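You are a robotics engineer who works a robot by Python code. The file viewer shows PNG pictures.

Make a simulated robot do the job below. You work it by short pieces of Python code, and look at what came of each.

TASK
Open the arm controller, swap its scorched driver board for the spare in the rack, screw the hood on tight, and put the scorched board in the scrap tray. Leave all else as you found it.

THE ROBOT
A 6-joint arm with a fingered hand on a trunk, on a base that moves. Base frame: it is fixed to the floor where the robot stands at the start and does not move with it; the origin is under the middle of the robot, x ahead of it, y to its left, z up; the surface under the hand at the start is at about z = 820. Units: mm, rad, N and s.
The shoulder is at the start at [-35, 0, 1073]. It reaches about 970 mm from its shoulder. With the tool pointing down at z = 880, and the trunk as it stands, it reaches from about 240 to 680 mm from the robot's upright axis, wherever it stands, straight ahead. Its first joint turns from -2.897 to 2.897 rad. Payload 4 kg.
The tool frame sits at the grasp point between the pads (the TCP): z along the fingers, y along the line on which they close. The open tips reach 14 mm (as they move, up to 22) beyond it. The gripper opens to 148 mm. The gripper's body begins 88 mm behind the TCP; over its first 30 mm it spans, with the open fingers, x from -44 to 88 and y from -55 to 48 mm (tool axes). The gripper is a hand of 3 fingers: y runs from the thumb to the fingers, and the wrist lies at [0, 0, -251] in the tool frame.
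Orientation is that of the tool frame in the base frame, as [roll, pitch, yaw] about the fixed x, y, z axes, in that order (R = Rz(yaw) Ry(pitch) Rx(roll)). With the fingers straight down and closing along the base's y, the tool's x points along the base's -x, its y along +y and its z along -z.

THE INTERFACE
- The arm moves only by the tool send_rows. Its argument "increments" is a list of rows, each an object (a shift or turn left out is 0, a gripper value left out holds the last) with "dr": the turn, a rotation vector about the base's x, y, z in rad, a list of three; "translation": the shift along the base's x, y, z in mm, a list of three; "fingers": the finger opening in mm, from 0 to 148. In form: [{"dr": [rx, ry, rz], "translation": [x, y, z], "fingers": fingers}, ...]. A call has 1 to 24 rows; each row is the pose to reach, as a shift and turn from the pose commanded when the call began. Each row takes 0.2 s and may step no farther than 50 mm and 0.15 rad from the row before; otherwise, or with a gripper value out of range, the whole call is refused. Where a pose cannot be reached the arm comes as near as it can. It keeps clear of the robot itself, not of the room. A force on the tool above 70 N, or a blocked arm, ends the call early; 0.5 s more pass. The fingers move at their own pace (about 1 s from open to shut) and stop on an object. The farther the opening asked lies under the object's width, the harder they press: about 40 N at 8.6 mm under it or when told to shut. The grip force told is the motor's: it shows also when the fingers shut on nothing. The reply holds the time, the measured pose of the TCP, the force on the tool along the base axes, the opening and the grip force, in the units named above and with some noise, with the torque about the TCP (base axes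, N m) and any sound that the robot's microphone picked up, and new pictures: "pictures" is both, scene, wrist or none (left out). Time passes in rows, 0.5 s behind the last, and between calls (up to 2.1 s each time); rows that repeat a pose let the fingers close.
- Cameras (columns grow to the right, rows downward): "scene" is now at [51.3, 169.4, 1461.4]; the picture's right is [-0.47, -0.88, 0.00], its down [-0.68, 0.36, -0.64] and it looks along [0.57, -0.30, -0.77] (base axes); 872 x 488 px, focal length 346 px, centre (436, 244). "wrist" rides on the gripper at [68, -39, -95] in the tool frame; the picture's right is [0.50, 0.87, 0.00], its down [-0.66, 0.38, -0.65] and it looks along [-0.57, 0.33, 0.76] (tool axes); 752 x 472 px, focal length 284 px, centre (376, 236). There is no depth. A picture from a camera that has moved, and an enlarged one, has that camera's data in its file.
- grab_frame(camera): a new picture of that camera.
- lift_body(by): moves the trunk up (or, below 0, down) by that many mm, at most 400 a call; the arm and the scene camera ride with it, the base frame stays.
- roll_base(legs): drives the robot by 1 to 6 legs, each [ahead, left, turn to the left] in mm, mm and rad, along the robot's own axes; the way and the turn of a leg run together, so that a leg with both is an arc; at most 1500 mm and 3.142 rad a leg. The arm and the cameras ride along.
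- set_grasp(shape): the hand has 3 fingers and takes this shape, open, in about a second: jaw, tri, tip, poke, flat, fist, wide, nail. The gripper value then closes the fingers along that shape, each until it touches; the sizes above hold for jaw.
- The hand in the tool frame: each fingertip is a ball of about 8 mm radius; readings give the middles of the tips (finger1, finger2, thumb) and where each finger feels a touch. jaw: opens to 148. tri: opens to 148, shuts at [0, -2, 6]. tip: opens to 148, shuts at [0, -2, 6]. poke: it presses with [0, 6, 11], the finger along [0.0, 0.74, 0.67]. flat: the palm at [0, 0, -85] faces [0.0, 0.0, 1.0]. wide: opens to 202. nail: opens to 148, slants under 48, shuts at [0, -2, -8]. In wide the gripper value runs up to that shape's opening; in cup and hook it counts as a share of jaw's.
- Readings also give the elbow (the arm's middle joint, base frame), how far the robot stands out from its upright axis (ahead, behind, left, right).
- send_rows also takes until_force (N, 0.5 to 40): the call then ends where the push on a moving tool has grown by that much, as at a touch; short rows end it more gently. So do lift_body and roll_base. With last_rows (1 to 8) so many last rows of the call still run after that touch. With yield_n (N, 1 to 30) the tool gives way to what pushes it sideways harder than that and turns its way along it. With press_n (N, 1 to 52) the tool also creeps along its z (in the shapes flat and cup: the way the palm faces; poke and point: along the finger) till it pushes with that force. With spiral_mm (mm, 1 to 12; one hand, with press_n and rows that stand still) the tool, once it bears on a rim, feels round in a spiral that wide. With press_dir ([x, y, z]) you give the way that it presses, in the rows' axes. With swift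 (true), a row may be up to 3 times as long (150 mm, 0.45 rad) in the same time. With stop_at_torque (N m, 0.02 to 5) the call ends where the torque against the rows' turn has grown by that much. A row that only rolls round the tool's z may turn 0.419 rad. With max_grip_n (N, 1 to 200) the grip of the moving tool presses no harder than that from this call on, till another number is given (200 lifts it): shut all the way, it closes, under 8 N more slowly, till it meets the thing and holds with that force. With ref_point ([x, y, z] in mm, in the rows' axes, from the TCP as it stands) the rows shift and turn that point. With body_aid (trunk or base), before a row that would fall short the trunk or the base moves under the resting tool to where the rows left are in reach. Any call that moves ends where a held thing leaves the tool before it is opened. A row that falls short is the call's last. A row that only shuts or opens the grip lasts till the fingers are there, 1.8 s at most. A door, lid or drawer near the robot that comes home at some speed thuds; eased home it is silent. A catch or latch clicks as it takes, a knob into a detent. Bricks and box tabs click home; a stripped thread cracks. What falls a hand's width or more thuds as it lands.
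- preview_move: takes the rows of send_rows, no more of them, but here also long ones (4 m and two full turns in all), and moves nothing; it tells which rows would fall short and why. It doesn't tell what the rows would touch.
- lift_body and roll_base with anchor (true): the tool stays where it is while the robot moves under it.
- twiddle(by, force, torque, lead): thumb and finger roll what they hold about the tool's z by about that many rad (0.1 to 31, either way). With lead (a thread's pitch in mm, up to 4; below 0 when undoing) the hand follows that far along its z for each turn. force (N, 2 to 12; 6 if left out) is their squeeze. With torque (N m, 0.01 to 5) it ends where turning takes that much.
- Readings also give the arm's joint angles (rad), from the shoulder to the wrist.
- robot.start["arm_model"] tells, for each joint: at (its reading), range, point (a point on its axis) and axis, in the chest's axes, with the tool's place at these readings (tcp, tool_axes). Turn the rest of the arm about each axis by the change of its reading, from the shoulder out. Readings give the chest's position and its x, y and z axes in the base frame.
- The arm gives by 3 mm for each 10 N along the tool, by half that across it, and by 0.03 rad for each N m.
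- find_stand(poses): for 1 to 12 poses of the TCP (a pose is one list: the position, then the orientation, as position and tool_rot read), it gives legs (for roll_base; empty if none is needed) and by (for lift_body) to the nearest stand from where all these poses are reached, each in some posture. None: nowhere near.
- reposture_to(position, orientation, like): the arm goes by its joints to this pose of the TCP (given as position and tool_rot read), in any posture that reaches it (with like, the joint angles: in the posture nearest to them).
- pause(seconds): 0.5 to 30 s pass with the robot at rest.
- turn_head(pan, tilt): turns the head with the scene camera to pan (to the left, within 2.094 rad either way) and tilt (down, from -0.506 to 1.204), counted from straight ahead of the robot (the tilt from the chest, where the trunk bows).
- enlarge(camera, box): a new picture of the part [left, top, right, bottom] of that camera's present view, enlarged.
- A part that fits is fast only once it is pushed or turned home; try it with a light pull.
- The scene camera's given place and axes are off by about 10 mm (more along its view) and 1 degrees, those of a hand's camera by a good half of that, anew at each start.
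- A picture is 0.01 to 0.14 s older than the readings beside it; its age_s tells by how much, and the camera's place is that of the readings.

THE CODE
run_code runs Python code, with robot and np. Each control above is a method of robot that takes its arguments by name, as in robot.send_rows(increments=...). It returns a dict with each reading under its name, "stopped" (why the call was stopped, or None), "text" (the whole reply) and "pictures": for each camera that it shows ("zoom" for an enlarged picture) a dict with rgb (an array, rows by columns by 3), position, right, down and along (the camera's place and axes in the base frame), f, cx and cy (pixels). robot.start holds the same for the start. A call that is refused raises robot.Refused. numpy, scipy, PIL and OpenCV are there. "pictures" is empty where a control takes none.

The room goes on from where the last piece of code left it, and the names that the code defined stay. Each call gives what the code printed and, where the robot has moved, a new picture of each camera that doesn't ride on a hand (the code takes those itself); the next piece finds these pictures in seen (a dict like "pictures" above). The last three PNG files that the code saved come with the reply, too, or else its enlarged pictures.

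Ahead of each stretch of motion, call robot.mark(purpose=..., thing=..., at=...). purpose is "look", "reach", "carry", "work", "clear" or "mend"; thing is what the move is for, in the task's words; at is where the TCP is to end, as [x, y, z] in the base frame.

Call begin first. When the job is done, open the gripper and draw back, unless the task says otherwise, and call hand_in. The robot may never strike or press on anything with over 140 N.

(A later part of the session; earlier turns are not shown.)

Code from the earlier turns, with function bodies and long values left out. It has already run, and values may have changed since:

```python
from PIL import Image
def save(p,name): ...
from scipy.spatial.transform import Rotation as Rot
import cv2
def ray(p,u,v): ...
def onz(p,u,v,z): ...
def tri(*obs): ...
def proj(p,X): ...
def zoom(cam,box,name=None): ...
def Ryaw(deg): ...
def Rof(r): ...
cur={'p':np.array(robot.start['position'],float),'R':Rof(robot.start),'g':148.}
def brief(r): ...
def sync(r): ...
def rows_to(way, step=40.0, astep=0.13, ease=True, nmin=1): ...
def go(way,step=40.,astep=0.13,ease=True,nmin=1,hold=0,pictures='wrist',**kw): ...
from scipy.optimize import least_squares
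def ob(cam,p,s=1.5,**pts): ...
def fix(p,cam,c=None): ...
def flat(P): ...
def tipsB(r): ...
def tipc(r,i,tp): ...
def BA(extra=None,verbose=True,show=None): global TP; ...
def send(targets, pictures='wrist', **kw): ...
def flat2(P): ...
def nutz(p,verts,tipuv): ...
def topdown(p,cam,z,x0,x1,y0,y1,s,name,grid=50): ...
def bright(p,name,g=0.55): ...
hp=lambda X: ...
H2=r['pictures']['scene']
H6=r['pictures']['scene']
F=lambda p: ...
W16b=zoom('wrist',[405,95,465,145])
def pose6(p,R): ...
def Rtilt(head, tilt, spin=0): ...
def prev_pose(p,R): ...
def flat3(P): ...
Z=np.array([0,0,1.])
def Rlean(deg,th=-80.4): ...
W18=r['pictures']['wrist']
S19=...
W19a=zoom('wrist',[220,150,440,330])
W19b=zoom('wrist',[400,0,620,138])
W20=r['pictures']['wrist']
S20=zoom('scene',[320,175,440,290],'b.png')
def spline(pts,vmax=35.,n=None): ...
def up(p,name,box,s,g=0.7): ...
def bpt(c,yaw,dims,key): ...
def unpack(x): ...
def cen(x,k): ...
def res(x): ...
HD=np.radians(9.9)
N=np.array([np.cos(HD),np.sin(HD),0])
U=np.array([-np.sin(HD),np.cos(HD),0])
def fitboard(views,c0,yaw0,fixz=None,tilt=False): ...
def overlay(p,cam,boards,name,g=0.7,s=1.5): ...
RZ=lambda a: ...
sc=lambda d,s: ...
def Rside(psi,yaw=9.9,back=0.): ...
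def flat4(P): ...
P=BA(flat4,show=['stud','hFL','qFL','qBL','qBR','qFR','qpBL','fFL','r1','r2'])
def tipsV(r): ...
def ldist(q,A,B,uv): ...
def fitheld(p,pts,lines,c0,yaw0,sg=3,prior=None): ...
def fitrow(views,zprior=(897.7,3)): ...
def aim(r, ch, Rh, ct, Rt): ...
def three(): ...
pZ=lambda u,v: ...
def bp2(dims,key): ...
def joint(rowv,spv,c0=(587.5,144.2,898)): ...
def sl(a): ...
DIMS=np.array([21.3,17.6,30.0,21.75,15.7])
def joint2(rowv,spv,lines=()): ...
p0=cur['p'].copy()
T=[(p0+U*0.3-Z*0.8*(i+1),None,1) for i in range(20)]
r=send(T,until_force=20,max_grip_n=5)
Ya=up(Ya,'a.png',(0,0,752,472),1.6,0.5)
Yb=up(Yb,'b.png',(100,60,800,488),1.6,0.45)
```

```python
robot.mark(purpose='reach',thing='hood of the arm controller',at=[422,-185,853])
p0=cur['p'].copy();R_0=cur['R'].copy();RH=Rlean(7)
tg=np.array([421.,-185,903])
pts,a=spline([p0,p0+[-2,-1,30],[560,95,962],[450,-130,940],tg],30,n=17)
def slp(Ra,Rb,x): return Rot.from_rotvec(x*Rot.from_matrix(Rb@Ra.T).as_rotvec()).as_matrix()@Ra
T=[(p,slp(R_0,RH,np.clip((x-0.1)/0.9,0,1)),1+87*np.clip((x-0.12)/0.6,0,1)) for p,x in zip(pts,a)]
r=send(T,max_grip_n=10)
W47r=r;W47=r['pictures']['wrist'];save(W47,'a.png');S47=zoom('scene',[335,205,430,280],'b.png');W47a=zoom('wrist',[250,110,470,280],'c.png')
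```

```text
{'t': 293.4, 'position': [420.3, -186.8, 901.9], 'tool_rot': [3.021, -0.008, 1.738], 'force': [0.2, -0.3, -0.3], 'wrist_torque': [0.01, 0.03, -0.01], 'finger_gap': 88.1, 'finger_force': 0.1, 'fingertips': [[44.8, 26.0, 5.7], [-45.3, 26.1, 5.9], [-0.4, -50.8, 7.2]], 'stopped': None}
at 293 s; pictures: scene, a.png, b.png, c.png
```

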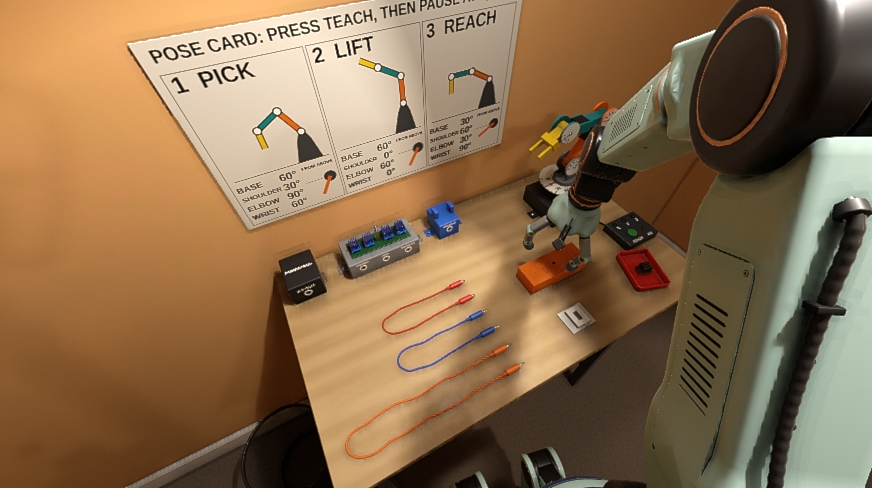

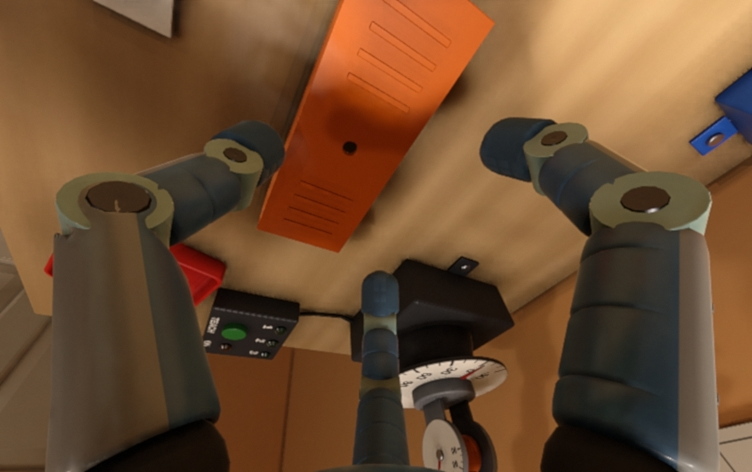

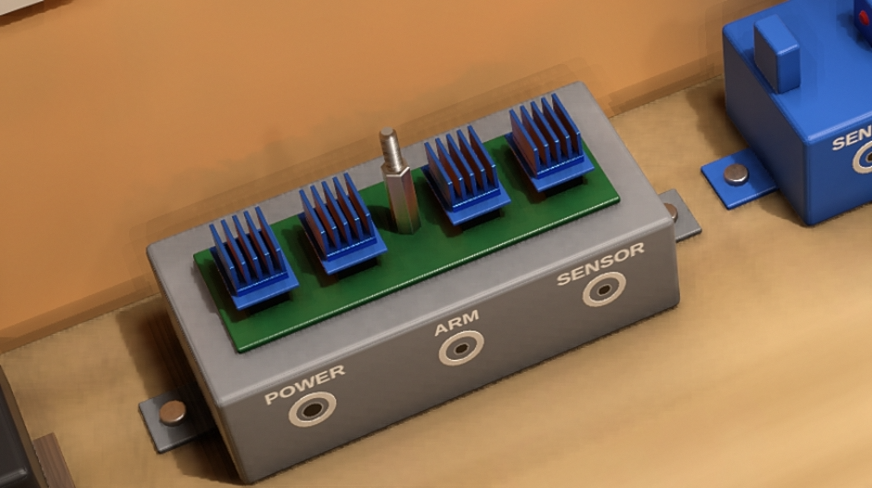

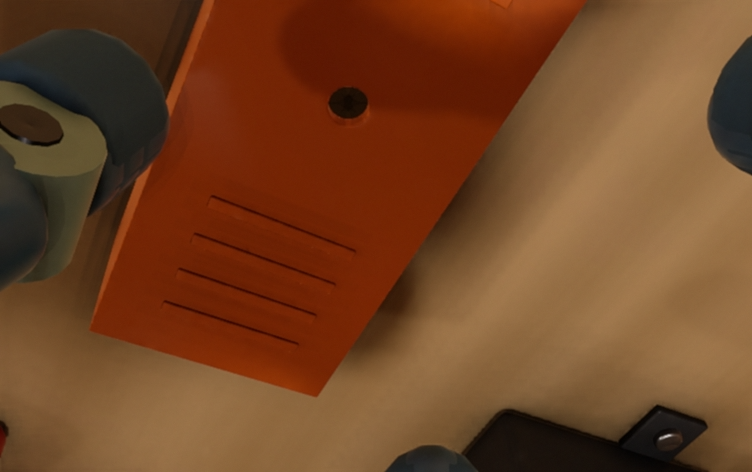

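```python
HM=dict(hole=[0,0,0],FR=[-27.3,-74.5,0],BR=[27.3,-74.5,0],BL=[27.3,74.5,0],FL=[-27.3,74.5,0])
def fithood(views,c0,level=True,zp=None):
    def mk(x): return x[:3],RZ(x[3])@Rot.from_rotvec([x[4],x[5],0]).as_matrix()
    def res(x):
        c,R=mk(x);r=[]
        for p,pts,sg in views:
            for k,uv in pts.items(): r+=list((proj(fix(p,'w'),c+R@np.array(HM[k],float))-uv)/sg)
        s=1e-4 if level else 0.1
        return r+[x[4]/s,x[5]/s]+([(x[2]-zp)/0.7] if zp else [])
    f=least_squares(res,np.r_[c0,HD,0,0]);print('hood',f.x[:3].round(2),'yaw,roll,pitch',np.degrees(f.x[3:]).round(2),'cost',round(f.cost,1))
    return mk(f.x)
c,R=fithood([(W47a,dict(hole=(349,106),FR=(90,329),BR=(318,397)),1.5),(W47,dict(BL=(494,23)),0.7)],[410,-187,857])
yaw=np.degrees(np.arctan2(R[1,0],R[0,0]));RH=Rlean(7,yaw-90)
G=c+R[:,0]*12.3;G[2]=852.3
Gc=cur['p']+(G-np.array(W47r['position']))
p0=cur['p'].copy()
T=[(p0+(Gc-p0)*[0.7,0.7,0.15],RH,88),(p0+(Gc-p0)*[1,1,0.4],RH,88)]+[(Gc+Z*h,RH,88) for h in (19,10,4,1,0)]
r=send(T,until_force=5,pictures='none')
if not r['stopped']:
    r=send([(cur['p'],None,76),(cur['p'],None,67),(cur['p'],None,67),(cur['p'],None,67)],max_grip_n=10);print(r['text'])
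    W48r=r;W48=r['pictures']['wrist'];save(W48,'a.png')
```

```text
hood [ 407.35 -185.16  857.81] yaw,roll,pitch [ 9.45 -0.   -0.  ] cost 3.1
{'t': 296.0, 'position': [419.5, -182.2, 853.2], 'tool_rot': [3.021, -0.008, 1.738], 'force': [0.4, 0.1, 0.0], 'wrist_torque': [-0.01, 0.02, 0.01], 'finger_gap': 88.1, 'finger_force': 0.1, 'fingertips': [[44.8, 26.0, 5.7], [-45.3, 26.1, 5.9], [-0.4, -50.8, 7.2]], 'stopped': None}
{'t': 297.7, 'position': [419.5, -182.2, 853.3], 'tool_rot': [3.021, -0.008, 1.738], 'force': [0.0, 0.1, 0.5], 'wrist_torque': [0.0, 0.02, -0.01], 'finger_gap': 68.2, 'finger_force': 4.9, 'fingertips': [[30.3, 22.2, 4.9], [-29.9, 22.4, 4.4], [-0.2, -46.4, 6.1]], 'stopped': None}
t: 297.7
position: [419.5, -182.2, 853.3]
tool_rot: [3.021, -0.008, 1.738]
force: [0.0, 0.1, 0.5]
mean force: [-0.3, -0.26, 0.15]
wrist_torque: [0.0, 0.02, -0.01]
finger_gap: 68.2
finger_force: 4.9
shape: tip
fingertips: [[30.3, 22.2, 4.9], [-29.9, 22.4, 4.4], [-0.2, -46.4, 6.1]]
touch: [[30.2, 16.4, 3.6], [-30.4, 16.0, 3.9], [-0.3, -40.2, 5.8]]
joint angles: [0.422, 0.428, 0.0, 1.955, 0.286, 0.525, -0.829]
elbow: [191.0, -77.6, 1363.5]
joints allow a turn about the tool's z of: [3.84, -2.094]
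trunk travel left (down, up): [-225.0, 92.0]
robot x, y, heading: [-1.9, -1.2, -0.005]
stands out: [472.0, 302.0, 353.0, 260.0]
chest position: [-63.8, -0.8, 1077.9]
chest axes: [[0.9857, -0.0048, -0.1686], [0.0049, 1.0, 0.0], [0.1686, -0.0008, 0.9857]]
head pan, tilt: [-0.302, 0.874]
at 298 s; pictures: scene, a.png
```

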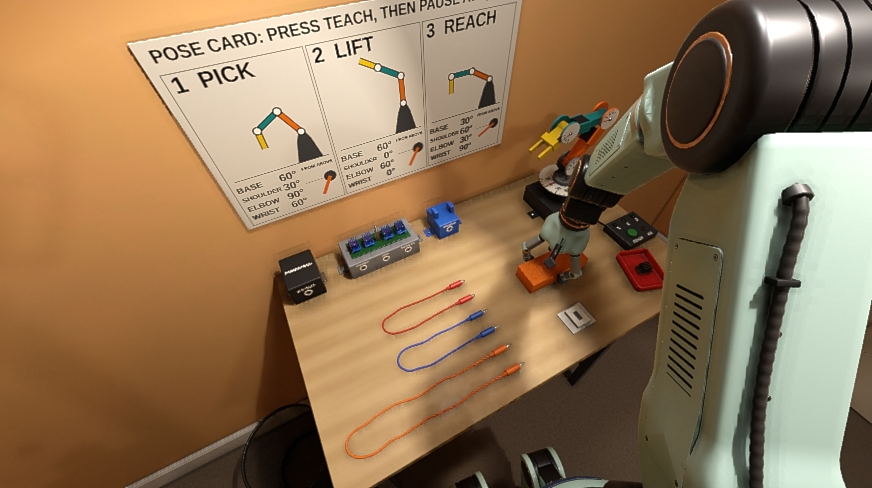

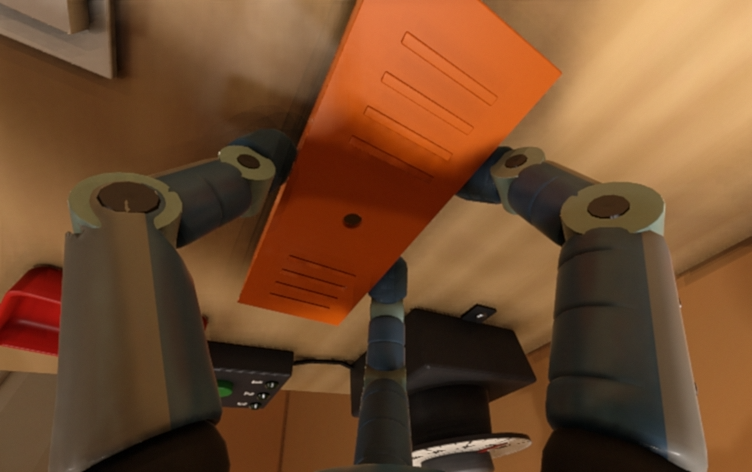

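```python
robot.mark(purpose='carry',thing='hood of the arm controller',at=[597,168,902])
p0=cur['p'].copy()
tg=np.array([596.5,169,962])
pts,a=spline([p0,p0+[1,2,28],[445,-125,935],[535,75,968],tg+[-10,-9,5],tg],32)
r=send([(p,None,63.5) for p in pts],max_grip_n=9);print(r['stands out'])
W49r=r;W49=r['pictures']['wrist'];save(W49,'a.png')
W49a=zoom('wrist',[220,180,440,340],'b.png');W49b=zoom('wrist',[500,20,620,110],'c.png')
```

```text
{'t': 301.6, 'position': [595.5, 166.1, 960.4], 'tool_rot': [3.021, -0.006, 1.738], 'force': [-0.1, 0.4, -1.5], 'wrist_torque': [0.0, -0.01, 0.02], 'finger_gap': 67.6, 'finger_force': 9.3, 'fingertips': [[29.9, 20.5, 4.6], [-28.7, 20.9, 5.4], [-0.2, -46.4, 6.1]], 'stopped': None}
[646.0, 302.0, 353.0, 260.0]
at 302 s; pictures: scene, a.png, b.png, c.png
```

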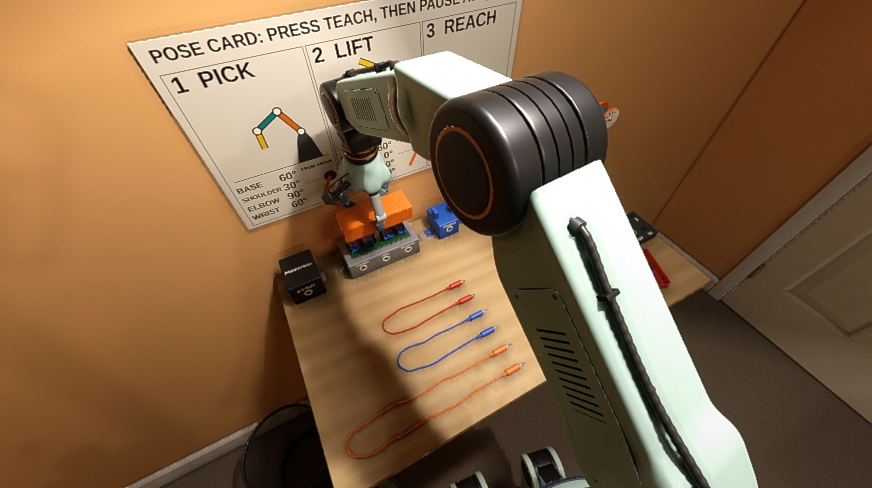

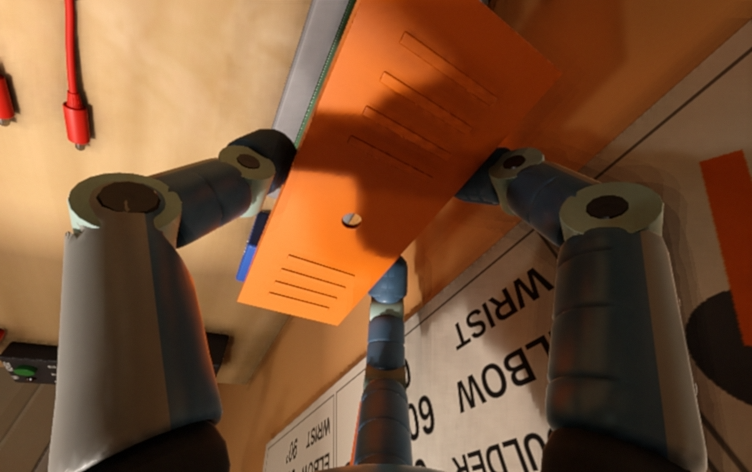

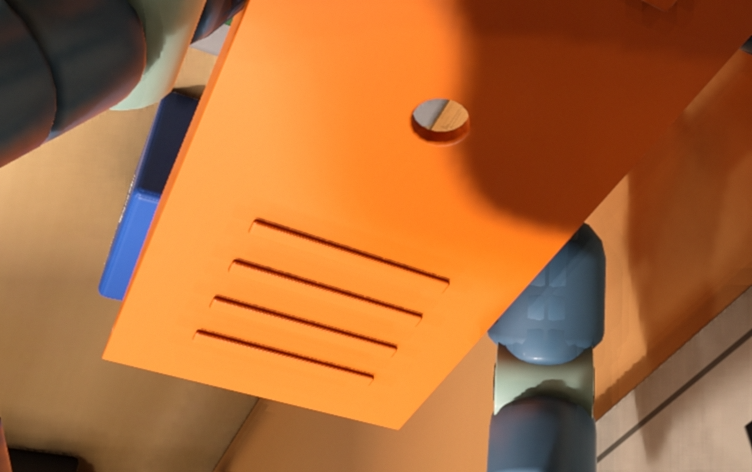

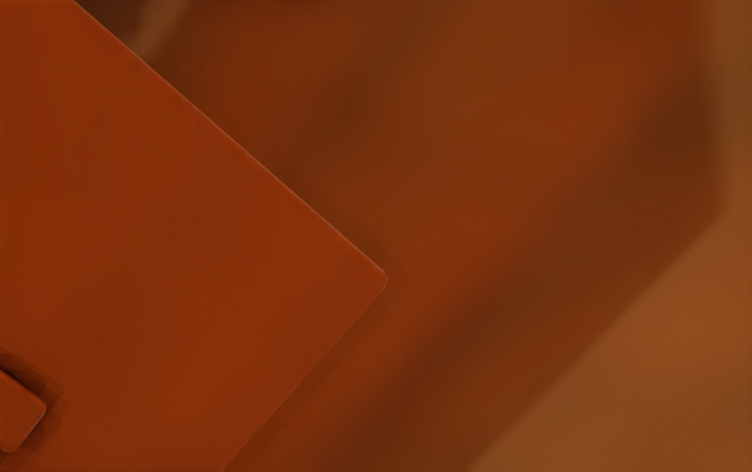

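```python
c0,R0h=fithood([(W18,dict(FR=(237,300),BR=(343,318.5),BL=(567.5,51)),0.7)],[584,165,906])
c1,R1h=fithood([(W49a,dict(hole=(441,122),FR=(102,359),BR=(399,430)),1.5),(W49b,dict(BL=(390,278)),3)],[584,165,965],level=False)
c1b,R1b=fithood([(W49a,dict(hole=(441,122),FR=(102,359),BR=(399,430)),1.5),(W49b,dict(BL=(390,278)),3)],[584,165,965],level=True)
print('stud by W18',onz(fix(W18,'w'),355,238,c0[2]+14.3),P['stud'])
S49=zoom('scene',[325,180,435,285],'a.png')
Wl=zoom('wrist',[30,70,130,170],'b.png')
print(proj(fix(Wl,'w'),P['r1']))
```

```text
hood [583.34 166.75 908.12] yaw,roll,pitch [10.3 -0.   0. ] cost 12.7
hood [586.03 162.84 966.39] yaw,roll,pitch [ 9.49  0.17 -3.48] cost 3.6
hood [586.45 163.33 966.44] yaw,roll,pitch [ 8.95  0.   -0.  ] cost 36.3
stud by W18 [582.69521441 167.11346478 922.42398957] [584.53747101 166.44035653 920.57436607]
[361.1625287  365.95370591]
at 302 s; pictures: a.png, b.png
```

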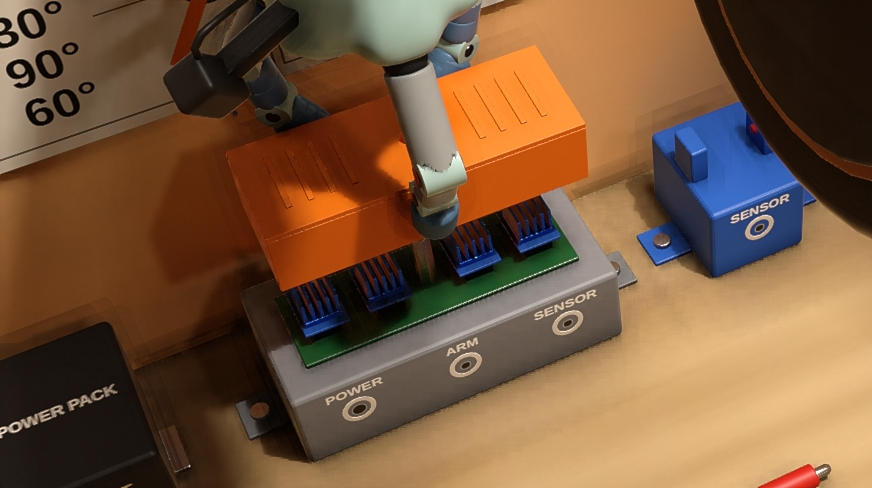

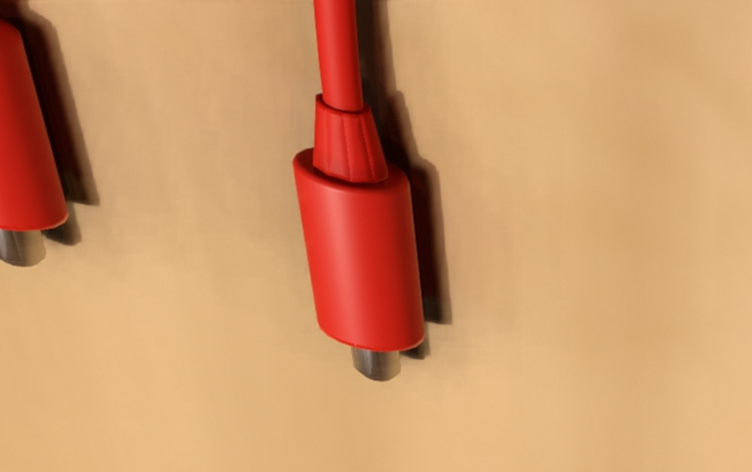

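```python
save(W19a,'a.png');save(W19b,'b.png')
for p,z,pts in [(S20,906.8+64.3,[(265,237),(561,128),(231,159),(516,59)]),(S49,906.8+58.4+0.3,[(264,243),(585,125),(226,152),(537,45)])]:
    A=np.array([onz(fix(p,'s'),u,v,z) for u,v in pts]);print(A.mean(0).round(1),np.degrees(np.arctan2(*(A[0]+A[2]-A[1]-A[3])[[1,0]])).round(2)-90,((A[2]+A[3]-A[0]-A[1])/2@N).round(1),((A[0]+A[2]-A[1]-A[3])/2@U).round(1))
print(proj(fix(W20,'w'),P['r1']),proj(fix(W49,'w'),P['r1']))
Image.fromarray(np.hstack([cv2.resize(np.asarray(w['rgb']).astype(np.uint8)[60:180,0:120],None,fx=5,fy=5,interpolation=cv2.INTER_CUBIC) for w in (W20,W49)])).save('c.png')
```

```text
[583.5 167.8 971.1] 9.689999999999998 57.1 149.8
[584.5 162.5 965.5] 9.280000000000001 60.2 149.9
[ 78.13993025 143.5562465 ] [ 76.82053134 147.52492164]
at 302 s; pictures: a.png, b.png, c.png
```

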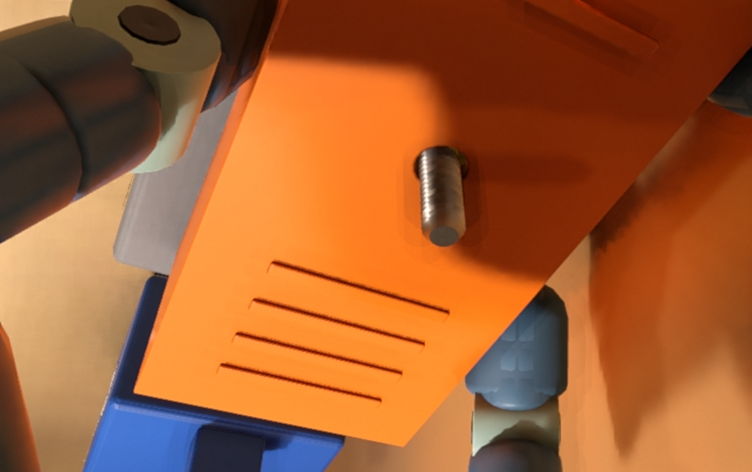

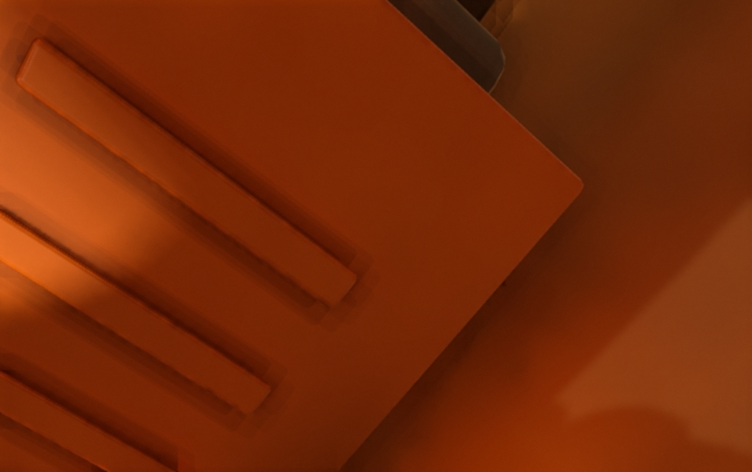

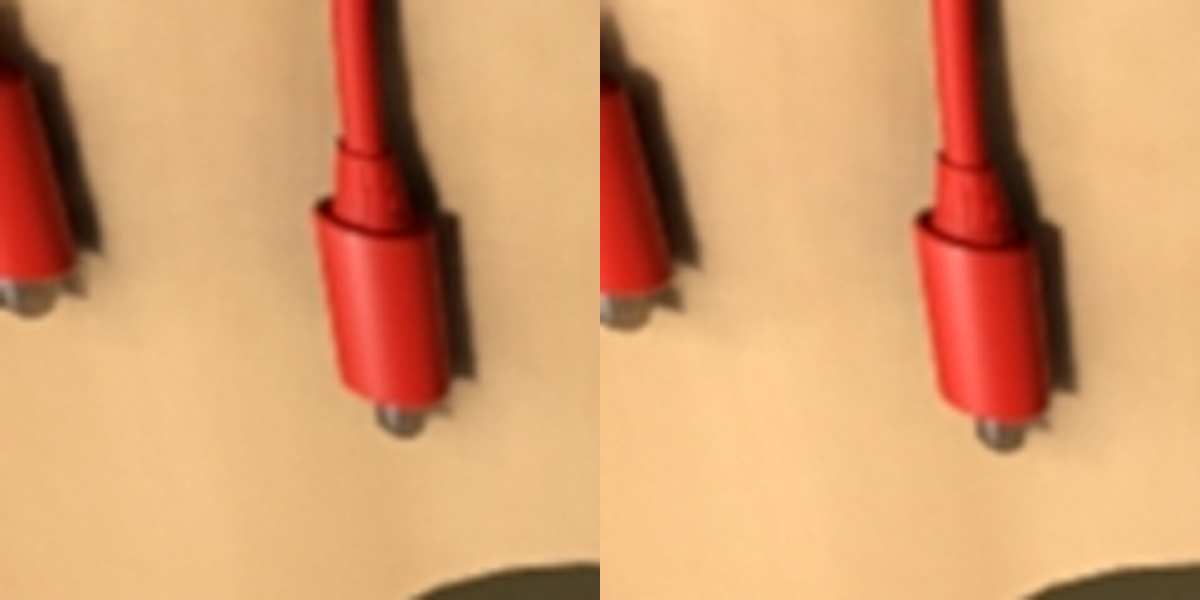

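```python
c0,R0h=fithood([(W19a,dict(hole=(441,166),FR=(135,393),BR=(404,447)),1.5),(W19b,dict(BL=(585,185)),2)],[584,165,906],level=False)
A=np.array([onz(fix(S19,'s'),u,v,906.8) for u,v in [(285,305),(586,190),(247,225),(539,117)]]);print('seated',A.mean(0).round(1),np.degrees(np.arctan2(*(A[0]+A[2]-A[1]-A[3])[[1,0]])).round(2)-90,((A[2]+A[3]-A[0]-A[1])/2@N).round(1),((A[0]+A[2]-A[1]-A[3])/2@U).round(1))
print('stud',onz(fix(W19a,'w'),444,236,c0[2]+14.3))
```

```text
hood [583.46 167.03 908.74] yaw,roll,pitch [ 9.89 -0.07 -1.02] cost 2.5
seated [583.7 167.1 906.8] 9.510000000000005 55.6 149.8
stud [583.09361454 166.98164694 923.04280545]
at 302 s; pictures: none, as the robot has not moved
```

```python
Rh=RZ(np.radians(9.5))@Rot.from_rotvec([0,np.radians(-3.3),0]).as_matrix()
pc,Rc=aim(W49r,np.array([585.4,162.7,966.4]),Rh,np.array([583.6,166.4,908.2+21]),RZ(np.radians(9.9)))
p0=cur['p'].copy();Rp=cur['R'].copy();print(pc)
T=[(p0+(pc-p0)*[.55,.55,.1],slp(Rp,Rc,.55),None)]+[(pc+Z*h,Rc,None) for h in (26,18,10,4,1,0)]
r=send(T,until_force=3)
W50r=r;W50a=zoom('wrist',[220,180,440,340],'a.png');S50=zoom('scene',[325,190,435,285],'b.png');W50b=zoom('wrist',[500,20,620,110],'c.png')
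```

```text
[594.31858777 172.70804638 924.2042232 ]
{'t': 303.9, 'position': [593.9, 172.1, 923.2], 'tool_rot': [3.075, -0.005, 1.743], 'force': [-0.3, -0.2, -0.8], 'wrist_torque': [-0.04, -0.02, 0.02], 'finger_gap': 67.6, 'finger_force': 9.4, 'fingertips': [[29.0, 21.7, 5.0], [-28.7, 20.9, 5.4], [-0.2, -46.4, 6.1]], 'stopped': None}
at 304 s; pictures: scene, a.png, b.png, c.png
```

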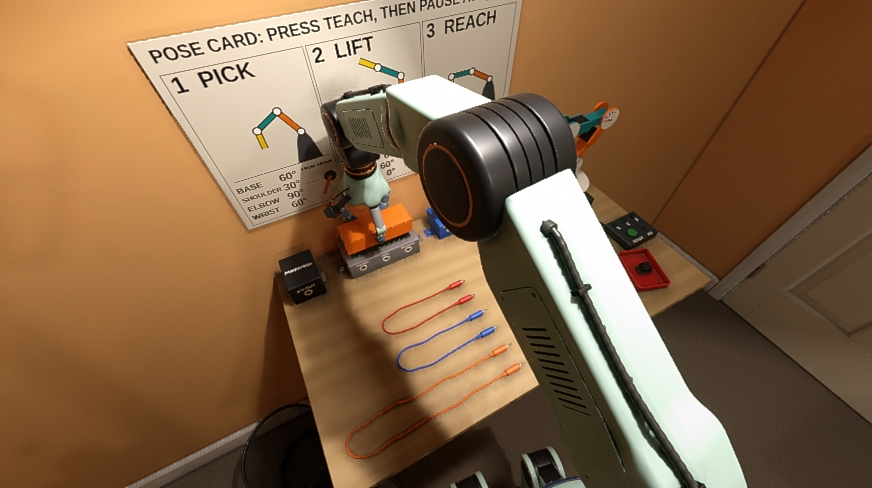

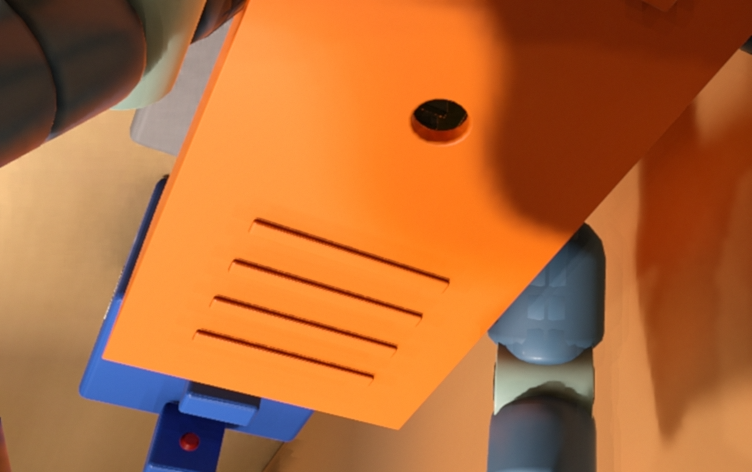

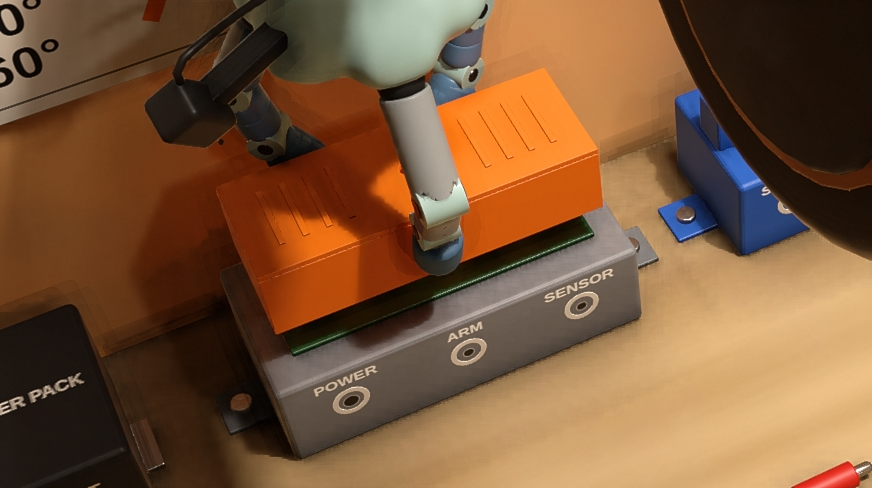

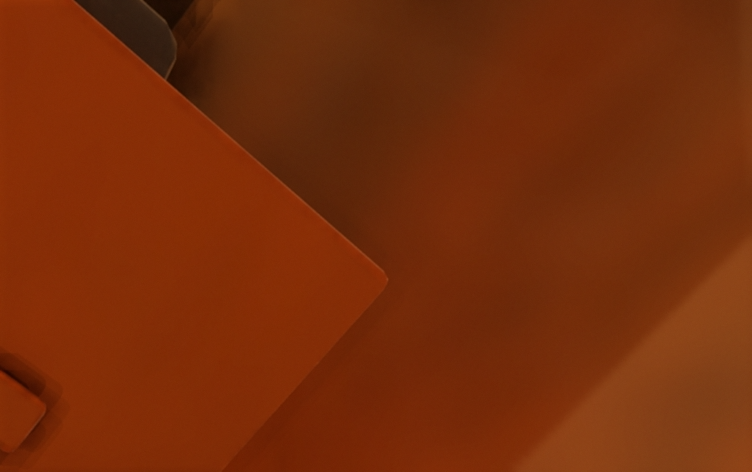

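```python
c1,R1h=fithood([(W50a,dict(hole=(440,122),FR=(103,359),BR=(399,430)),1.5),(W50b,dict(BL=(390,278)),3)],[584,165,929],level=False)
zt=906.8+(c1[2]-908.7)
A=np.array([onz(fix(S50,'s'),u,v,zt) for u,v in [(255,280),(599,149),(215,187),(544,68)]]);print('scene',A.mean(0).round(1),np.degrees(np.arctan2(*(A[0]+A[2]-A[1]-A[3])[[1,0]])).round(2)-90,((A[2]+A[3]-A[0]-A[1])/2@N).round(1))
e=(np.array([583.5,167.0])-c1[:2]+np.array([583.7,167.1])-A.mean(0)[:2])/2;print(e)
d=np.r_[e*0.5,0] if np.linalg.norm(e)>1.0 else np.zeros(3)
p0=cur['p'].copy()
T=[(p0+d-Z*h,None,None) for h in np.r_[np.arange(1.2,11,1.2),np.arange(12.5,29,1.5)]]
r=send(T,until_force=3);print(r['text'])
W51r=r;W51a=zoom('wrist',[220,180,440,340],'a.png');S51=zoom('scene',[325,190,435,285],'b.png')
```

```text
hood [582.64 166.35 930.85] yaw,roll,pitch [ 9.93  0.09 -0.44] cost 2.8
scene [583.4 167.2 929. ] 9.599999999999994 56.6
[0.56987909 0.26331406]
{'t': 308.4, 'position': [593.8, 170.7, 901.0], 'tool_rot': [3.078, -0.004, 1.745], 'force': [0.9, -0.1, 0.5], 'wrist_torque': [0.01, 0.05, 0.01], 'finger_gap': 67.5, 'finger_force': 8.8, 'fingertips': [[29.0, 21.7, 5.0], [-28.7, 20.9, 5.4], [-0.2, -46.4, 6.1]], 'stopped': "stopped in row 20: the force on the tool changed by as much as was asked; the commanded pose now lies on the row's line, as far along as the tool got"}
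t: 308.4
position: [593.8, 170.7, 901.0]
tool_rot: [3.078, -0.004, 1.745]
force: [0.9, -0.1, 0.5]
wrist_torque: [0.01, 0.05, 0.01]
finger_gap: 67.5
finger_force: 8.8
shape: tip
fingertips: [[29.0, 21.7, 5.0], [-28.7, 20.9, 5.4], [-0.2, -46.4, 6.1]]
touch: [[29.6, 16.4, 3.7], [-29.3, 16.1, 3.0], [-0.1, -40.0, 6.5]]
joint angles: [-0.281, 0.723, 0.0, 1.178, -0.056, 1.016, 0.127]
elbow: [268.7, 76.1, 1278.7]
joints allow a turn about the tool's z of: [2.793, -3.142]
trunk travel left (down, up): [-225.0, 92.0]
robot x, y, heading: [-1.9, -1.2, -0.005]
stands out: [647.0, 302.0, 352.0, 260.0]
chest position: [-63.9, -0.8, 1077.9]
chest axes: [[0.9857, -0.0048, -0.1686], [0.0049, 1.0, 0.0], [0.1686, -0.0008, 0.9857]]
head pan, tilt: [-0.302, 0.874]
stopped in row 20: the force on the tool changed by as much as was asked; the commanded pose now lies on the row's line, as far along as the tool got
at 308 s; pictures: scene, a.png, b.png
```

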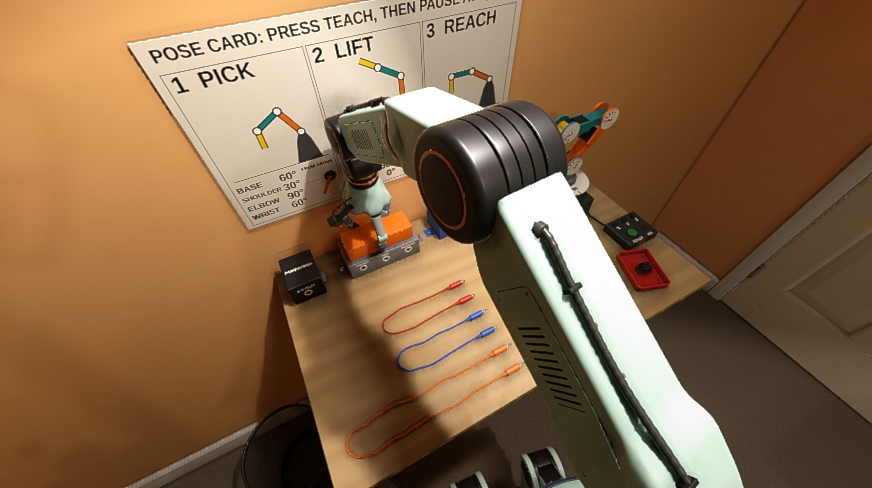

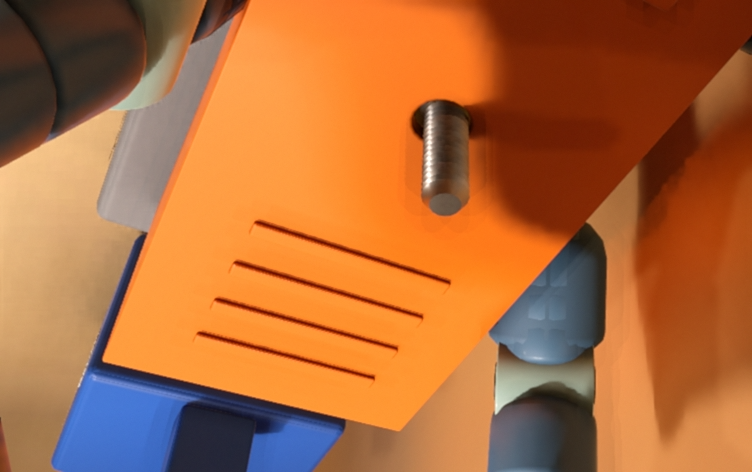

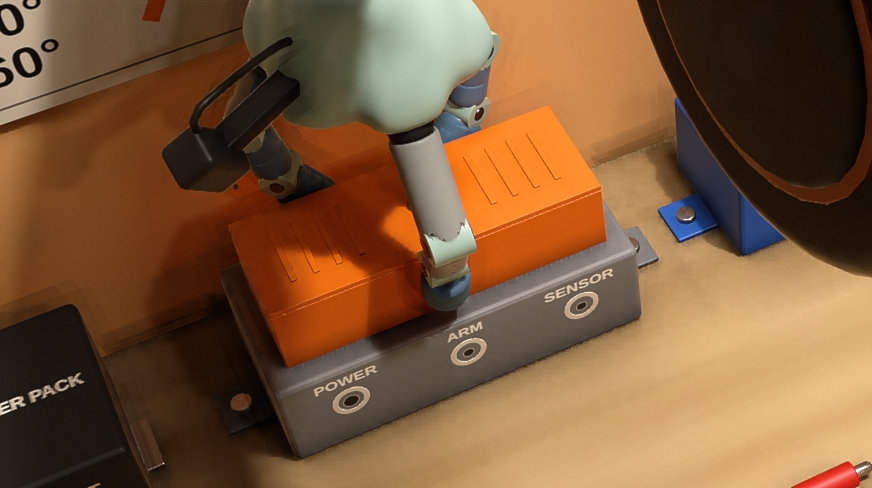

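```python
robot.mark(purpose='clear',thing='hood of the arm controller',at=[590,170,950])
p0=cur['p'].copy()
r=send([(p0,None,78),(p0,None,87),(p0+Z*6,None,87),(p0+Z*22-N*1,None,87),(p0+Z*45-N*2,None,87)],pictures='none')
S52=zoom('scene',[325,190,435,285],'a.png')
robot.mark(purpose='mend',thing='dropped thumb nut (fetch it)',at=[54,710,25])
p0=cur['p'].copy();R_0=cur['R'].copy()
pts,a=spline([p0,p0+[-25,-8,25],[390,0,985]],35)
r=send([(p,slp(R_0,Ryaw(-90),x),87-35*x) for p,x in zip(pts,a)],pictures='none')
r=robot.roll_base(legs=[[-380,0,0]]);print(r['text']);sync(r)
```

```text
{'t': 310.6, 'position': [590.5, 172.4, 946.8], 'tool_rot': [3.077, -0.003, 1.741], 'force': [0.1, 0.2, -0.1], 'wrist_torque': [0.0, 0.02, 0.02], 'finger_gap': 87.3, 'finger_force': 0.0, 'fingertips': [[45.2, 25.9, 5.9], [-44.4, 26.3, 6.4], [-0.2, -52.2, 5.5]], 'stopped': None}
{'t': 313.3, 'position': [389.4, 1.0, 984.7], 'tool_rot': [3.135, -0.008, 1.57], 'force': [-0.6, 0.1, 0.1], 'wrist_torque': [0.01, -0.01, 0.0], 'finger_gap': 52.2, 'finger_force': 0.1, 'fingertips': [[28.9, 16.9, 5.8], [-29.6, 16.9, 6.0], [-0.3, -34.7, 6.4]], 'stopped': None}
t: 315.5
position: [4.4, 3.6, 985.5]
tool_rot: [3.133, -0.008, 1.569]
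force: [-0.6, 0.2, 0.4]
wrist_torque: [-0.01, -0.05, -0.01]
finger_gap: 52.3
finger_force: 0.0
shape: tip
fingertips: [[28.9, 16.9, 5.8], [-29.6, 16.9, 6.0], [-0.3, -34.7, 6.4]]
joint angles: [-0.007, 0.089, 0.0, 2.0, 0.007, 0.876, -0.003]
elbow: [-287.7, -0.7, 1423.6]
trunk travel left (down, up): [-225.0, 92.0]
robot x, y, heading: [-380.5, 2.8, -0.009]
stands out: [436.0, 304.0, 353.0, 260.0]
chest position: [-449.1, 2.9, 1078.5]
chest axes: [[0.986, -0.0064, -0.1667], [0.0065, 1.0, 0.0], [0.1667, -0.0011, 0.986]]
head pan, tilt: [-0.302, 0.874]
at 316 s; pictures: scene, a.png
```

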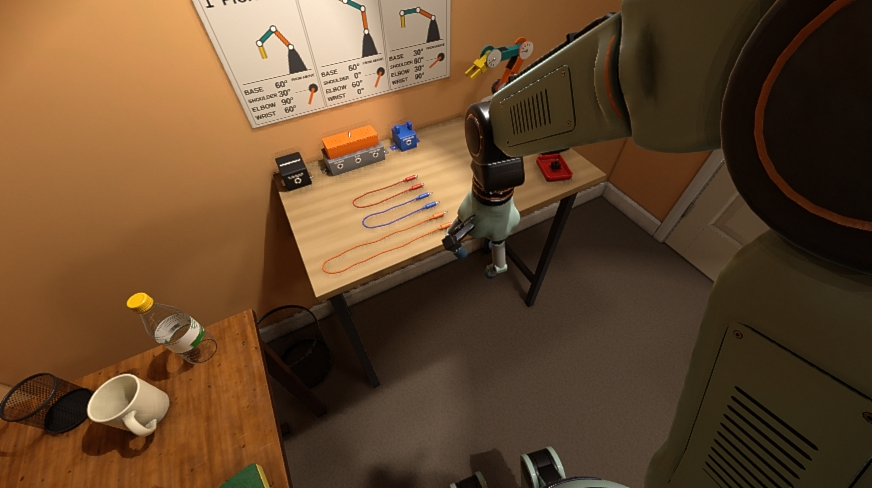

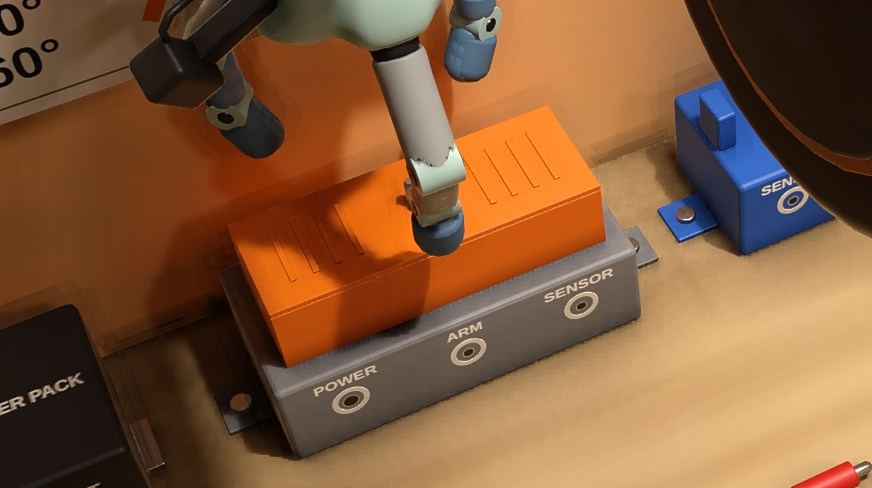

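```python
r=robot.lift_body(by=-225);print(r['text']);sync(r);LOW=r
```

```text
t: 318.9
position: [7.7, 3.2, 759.5]
tool_rot: [3.136, -0.008, 1.568]
force: [0.1, -0.9, 0.7]
wrist_torque: [0.01, 0.01, -0.01]
finger_gap: 52.3
finger_force: 0.1
shape: tip
fingertips: [[28.9, 16.9, 5.8], [-29.6, 16.9, 6.0], [-0.3, -34.7, 6.4]]
joint angles: [-0.007, -0.033, 0.0, 2.077, 0.007, 0.848, -0.002]
elbow: [-276.3, 0.5, 1209.3]
trunk travel left (down, up): [0.0, 317.0]
robot x, y, heading: [-380.1, 2.8, -0.009]
stands out: [439.0, 307.0, 353.0, 260.0]
chest position: [-422.8, 0.9, 858.5]
chest axes: [[0.9702, -0.0063, -0.2421], [0.0064, 1.0, 0.0], [0.2421, -0.0016, 0.9703]]
head pan, tilt: [-0.302, 0.874]
at 319 s; pictures: scene
```

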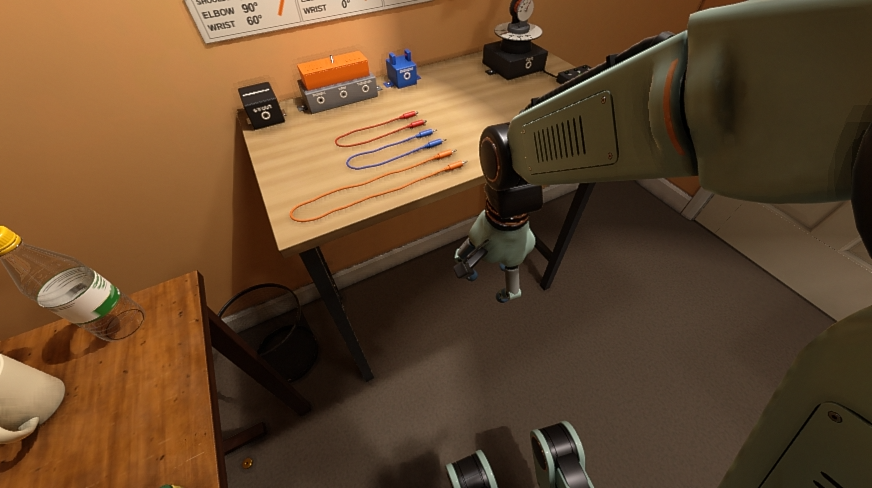

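```python
HL_=robot.grab_frame(camera='scene')['pictures']['scene']
Hn=zoom('scene',[200,380,340,488]);bright(Hn,'a.png',0.45)
print('nut',onz(fix(HL_,'s'),248,464,6),onz(fix(W16b,'w'),352,242,12))
print('H2 cam',H2['position'],'H6 cam',H6['position'])
for z in (760,800,840,880):
    a=[onz(fix(H2,'s'),u,v,z) for u,v in [(453,375),(470,325),(657,400),(640,345),(645,450),(470,435)]]
    A=np.array([[2*p[0],2*p[1],1] for p in a]);s=np.linalg.lstsq(A,[p[0]**2+p[1]**2 for p in a],rcond=None)[0];print(z,s[:2].round(0),np.sqrt(s[2]+s[0]**2+s[1]**2).round(0))
for z in (250,300,350,400): print(z,[(onz(fix(HL_,'s'),u,v,z)-[-380,3,0]).round(0)[:2] for u,v in [(447,470),(490,452),(532,432),(572,422),(590,470)]])
AM=robot.start['arm_model']
def FK(q,chest,axes):
    M=np.eye(3);t=np.zeros(3);pts=[]
    for i in range(7):
        p=np.array(AM['point'][i],float);pts.append(M@p+t)
        ax=np.array(AM['axis'][i],float)
        if np.linalg.norm(ax)<.5: continue
        R=Rot.from_rotvec(ax/np.linalg.norm(ax)*(q[i]-AM['at'][i])).as_matrix()
        t=M@(p-R@p)+t;M=M@R
    A=np.array(axes,float).T;c=np.array(chest,float)
    return c+A@(M@np.array(AM['tcp'])+t),A@M@np.array(AM['tool_axes']).T,np.array([c+A@p for p in pts])
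p,R,J=FK(LOW['joint angles'],LOW['chest position'],LOW['chest axes']);print(p.round(1),LOW['position']);print(J.round(0))
for tilt in (0,0.15,0.3,0.45):
    s=''
    for d in range(320,500,20):
        t=prev_pose((-380+d,0,16),Rtilt(0,tilt,np.pi/2))['text'];s+=' %d:%s'%(d,'ok' if t.startswith('every') else t.split('(row 1: ')[1][:60].replace('(1 is at the shoulder)','').replace('at its end','').replace('short by',''))+'|'
    print(tilt,s)
```

```text
nut [ 55.33626024 716.94115265   6.        ] [ 54.24805244 712.64666875  12.        ]
H2 cam [  12.7  151.1 1443.8] H6 cam [-462.   142.3 1451.2]
760 [-126.  -14.] 184.0
800 [-118.   -4.] 173.0
840 [-110.    5.] 163.0
880 [-102.   15.] 152.0
250 [array([207., 144.]), array([210.,  30.]), array([218., -90.]), array([ 207., -199.]), array([ 102., -183.])]
300 [array([201., 146.]), array([204.,  37.]), array([212., -76.]), array([ 202., -180.]), array([ 102., -165.])]
350 [array([196., 148.]), array([199.,  45.]), array([206., -63.]), array([ 196., -161.]), array([ 101., -147.])]
400 [array([191., 149.]), array([193.,  53.]), array([200., -49.]), array([ 191., -142.]), array([ 101., -129.])]
[  8.7   2.3 760. ] [7.7, 3.2, 759.5]
[[-434.    1.  689.]
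 [-394.    1.  851.]
 [-370.    1.  961.]
 [-278.    0. 1209.]
 [-170.    0. 1165.]
 [   7.    1. 1011.]
 [   8.    1.  941.]]
0  320:the arm would meet the robot's body;  44.0 mm and 0.| 340:ok| 360:ok| 380:ok| 400:ok| 420:joint 2  ;  8.0 mm a| 440:joint 2  ;  20.0 mm | 460:joint 2  ;  34.0 mm | 480:joint 2  ;  49.0 mm |
0.15  320:the arm would meet the robot's body;  57.0 mm and 0.| 340:ok| 360:ok| 380:ok| 400:ok| 420:ok| 440:ok| 460:joint 2  ;  12.0 mm | 480:joint 2  ;  25.0 mm |
0.3  320:the arm would meet the robot's body;  67.0 mm and 0.| 340:the arm would meet the robot's body;  6.0 mm and 0.0| 360:ok| 380:ok| 400:ok| 420:ok| 440:ok| 460:ok| 480:joint 2  ;  11.0 mm |
0.45  320:the arm would meet the robot's body;  76.0 mm and 0.| 340:the arm would meet the robot's body;  50.0 mm and 0.| 360:ok| 380:ok| 400:ok| 420:ok| 440:ok| 460:ok| 480:joint 2  ;  8.0 mm a|
at 319 s; pictures: scene, a.png
```

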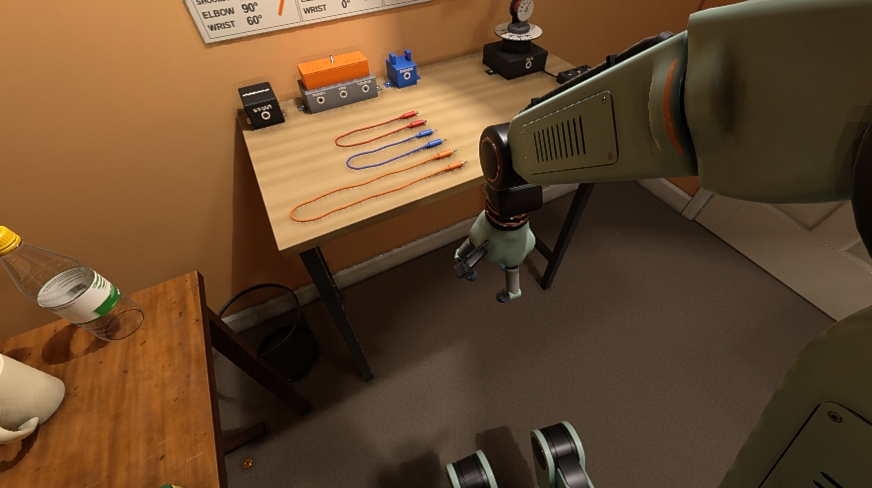

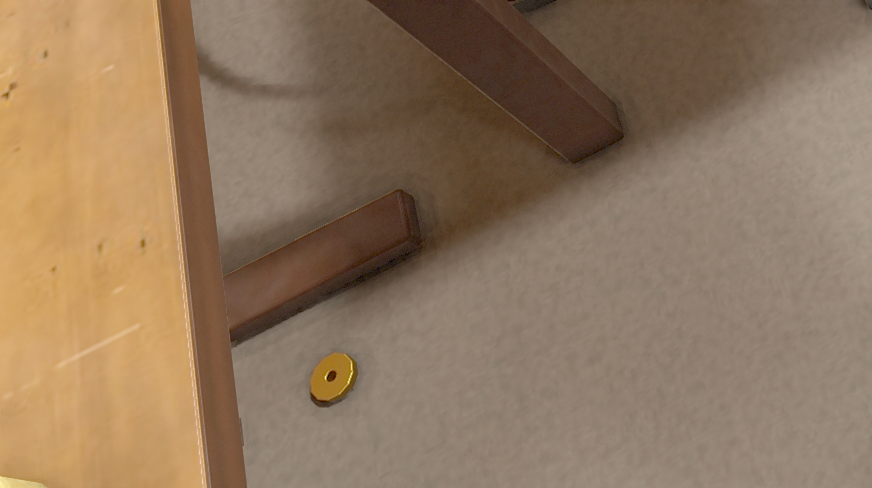

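```python
p0=cur['p'].copy();R_0=cur['R'].copy();RO=Ryaw(-30.5)
pts,a=spline([p0,[22,0,450],[25,-1,70]],42)
T=[(p,slp(R_0,RO,x),52+48*x) for p,x in zip(pts,a)]
def mkrows(T):
    return [{'translation':[float(v) for v in np.array(p,float)-cur['p']],'dr':[float(v) for v in Rot.from_matrix((R if R is not None else cur['R'])@cur['R'].T).as_rotvec()]} for p,R,g in T]
t=robot.preview_move(increments=mkrows(T))['text'];print(len(T),t)
if t.startswith('every'):
    r=send(T);print(r['text']);A1=r
    save(r['pictures']['wrist'],'a.png')
```

```text
19 every row is in reach
fingertips at the last pose, as now bent (base frame): [[8.0, 28.0, 64.0], [59.0, -2.0, 64.0], [7.0, -31.0, 64.0]]
{'t': 323.1, 'position': [24.4, -0.8, 69.5], 'tool_rot': [3.141, -0.002, 2.611], 'force': [-0.1, -0.3, -0.2], 'wrist_torque': [0.01, 0.01, -0.02], 'finger_gap': 97.8, 'finger_force': 0.1, 'fingertips': [[50.1, 28.7, 6.6], [-48.7, 29.4, 6.2], [0.1, -58.0, 6.8]], 'stopped': None}
t: 323.1
position: [24.4, -0.8, 69.5]
tool_rot: [3.141, -0.002, 2.611]
force: [-0.1, -0.3, -0.2]
wrist_torque: [0.01, 0.01, -0.02]
finger_gap: 97.8
finger_force: 0.1
shape: tip
fingertips: [[50.1, 28.7, 6.6], [-48.7, 29.4, 6.2], [0.1, -58.0, 6.8]]
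joint angles: [0.0, 1.775, 0.0, 0.942, 0.005, 0.182, -1.052]
elbow: [-73.8, -3.8, 655.6]
joints allow a turn about the tool's z of: [4.014, -1.92]
trunk travel left (down, up): [0.0, 317.0]
robot x, y, heading: [-380.0, 2.8, -0.009]
stands out: [488.0, 307.0, 353.0, 260.0]
chest position: [-422.7, 0.9, 858.5]
chest axes: [[0.9702, -0.0063, -0.2421], [0.0064, 1.0, 0.0], [0.2421, -0.0016, 0.9703]]
head pan, tilt: [-0.302, 0.874]
at 323 s; pictures: scene, a.png
```

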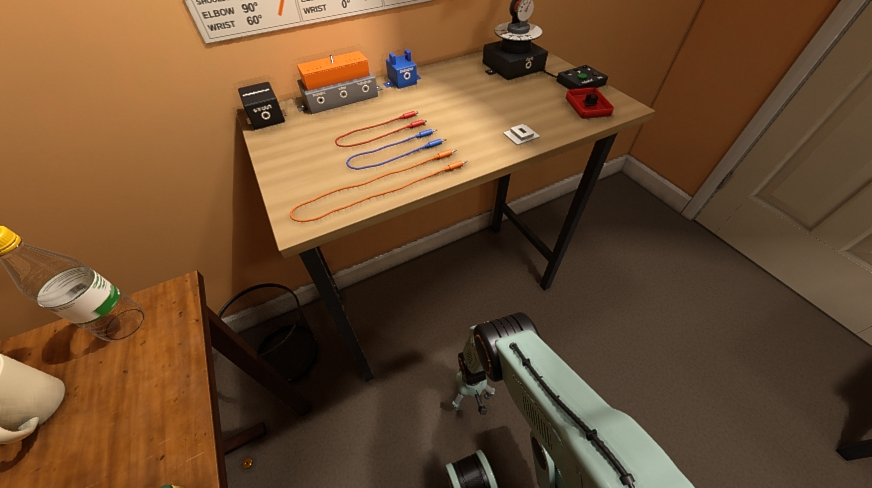

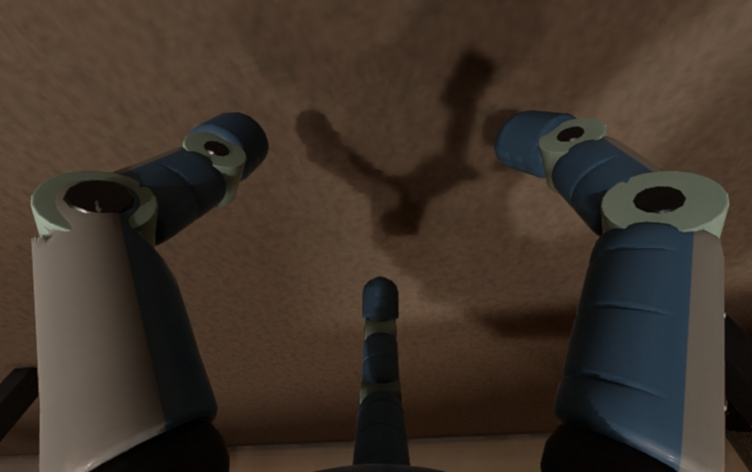

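```python
print(cur)
r=robot.grab_frame(camera='scene'); print(r['text'])
save(r['pictures']['scene'],'s.png')
r2=robot.grab_frame(camera='wrist'); save(r2['pictures']['wrist'],'w.png')
```

```text
{'p': array([25., -1., 70.]), 'R': array([[-0.86162916,  0.50753836,  0.        ],
       [ 0.50753836,  0.86162916, -0.        ],
       [-0.        , -0.        , -1.        ]]), 'g': np.float64(100.0)}
taken
at 323 s; pictures: s.png, w.png
```

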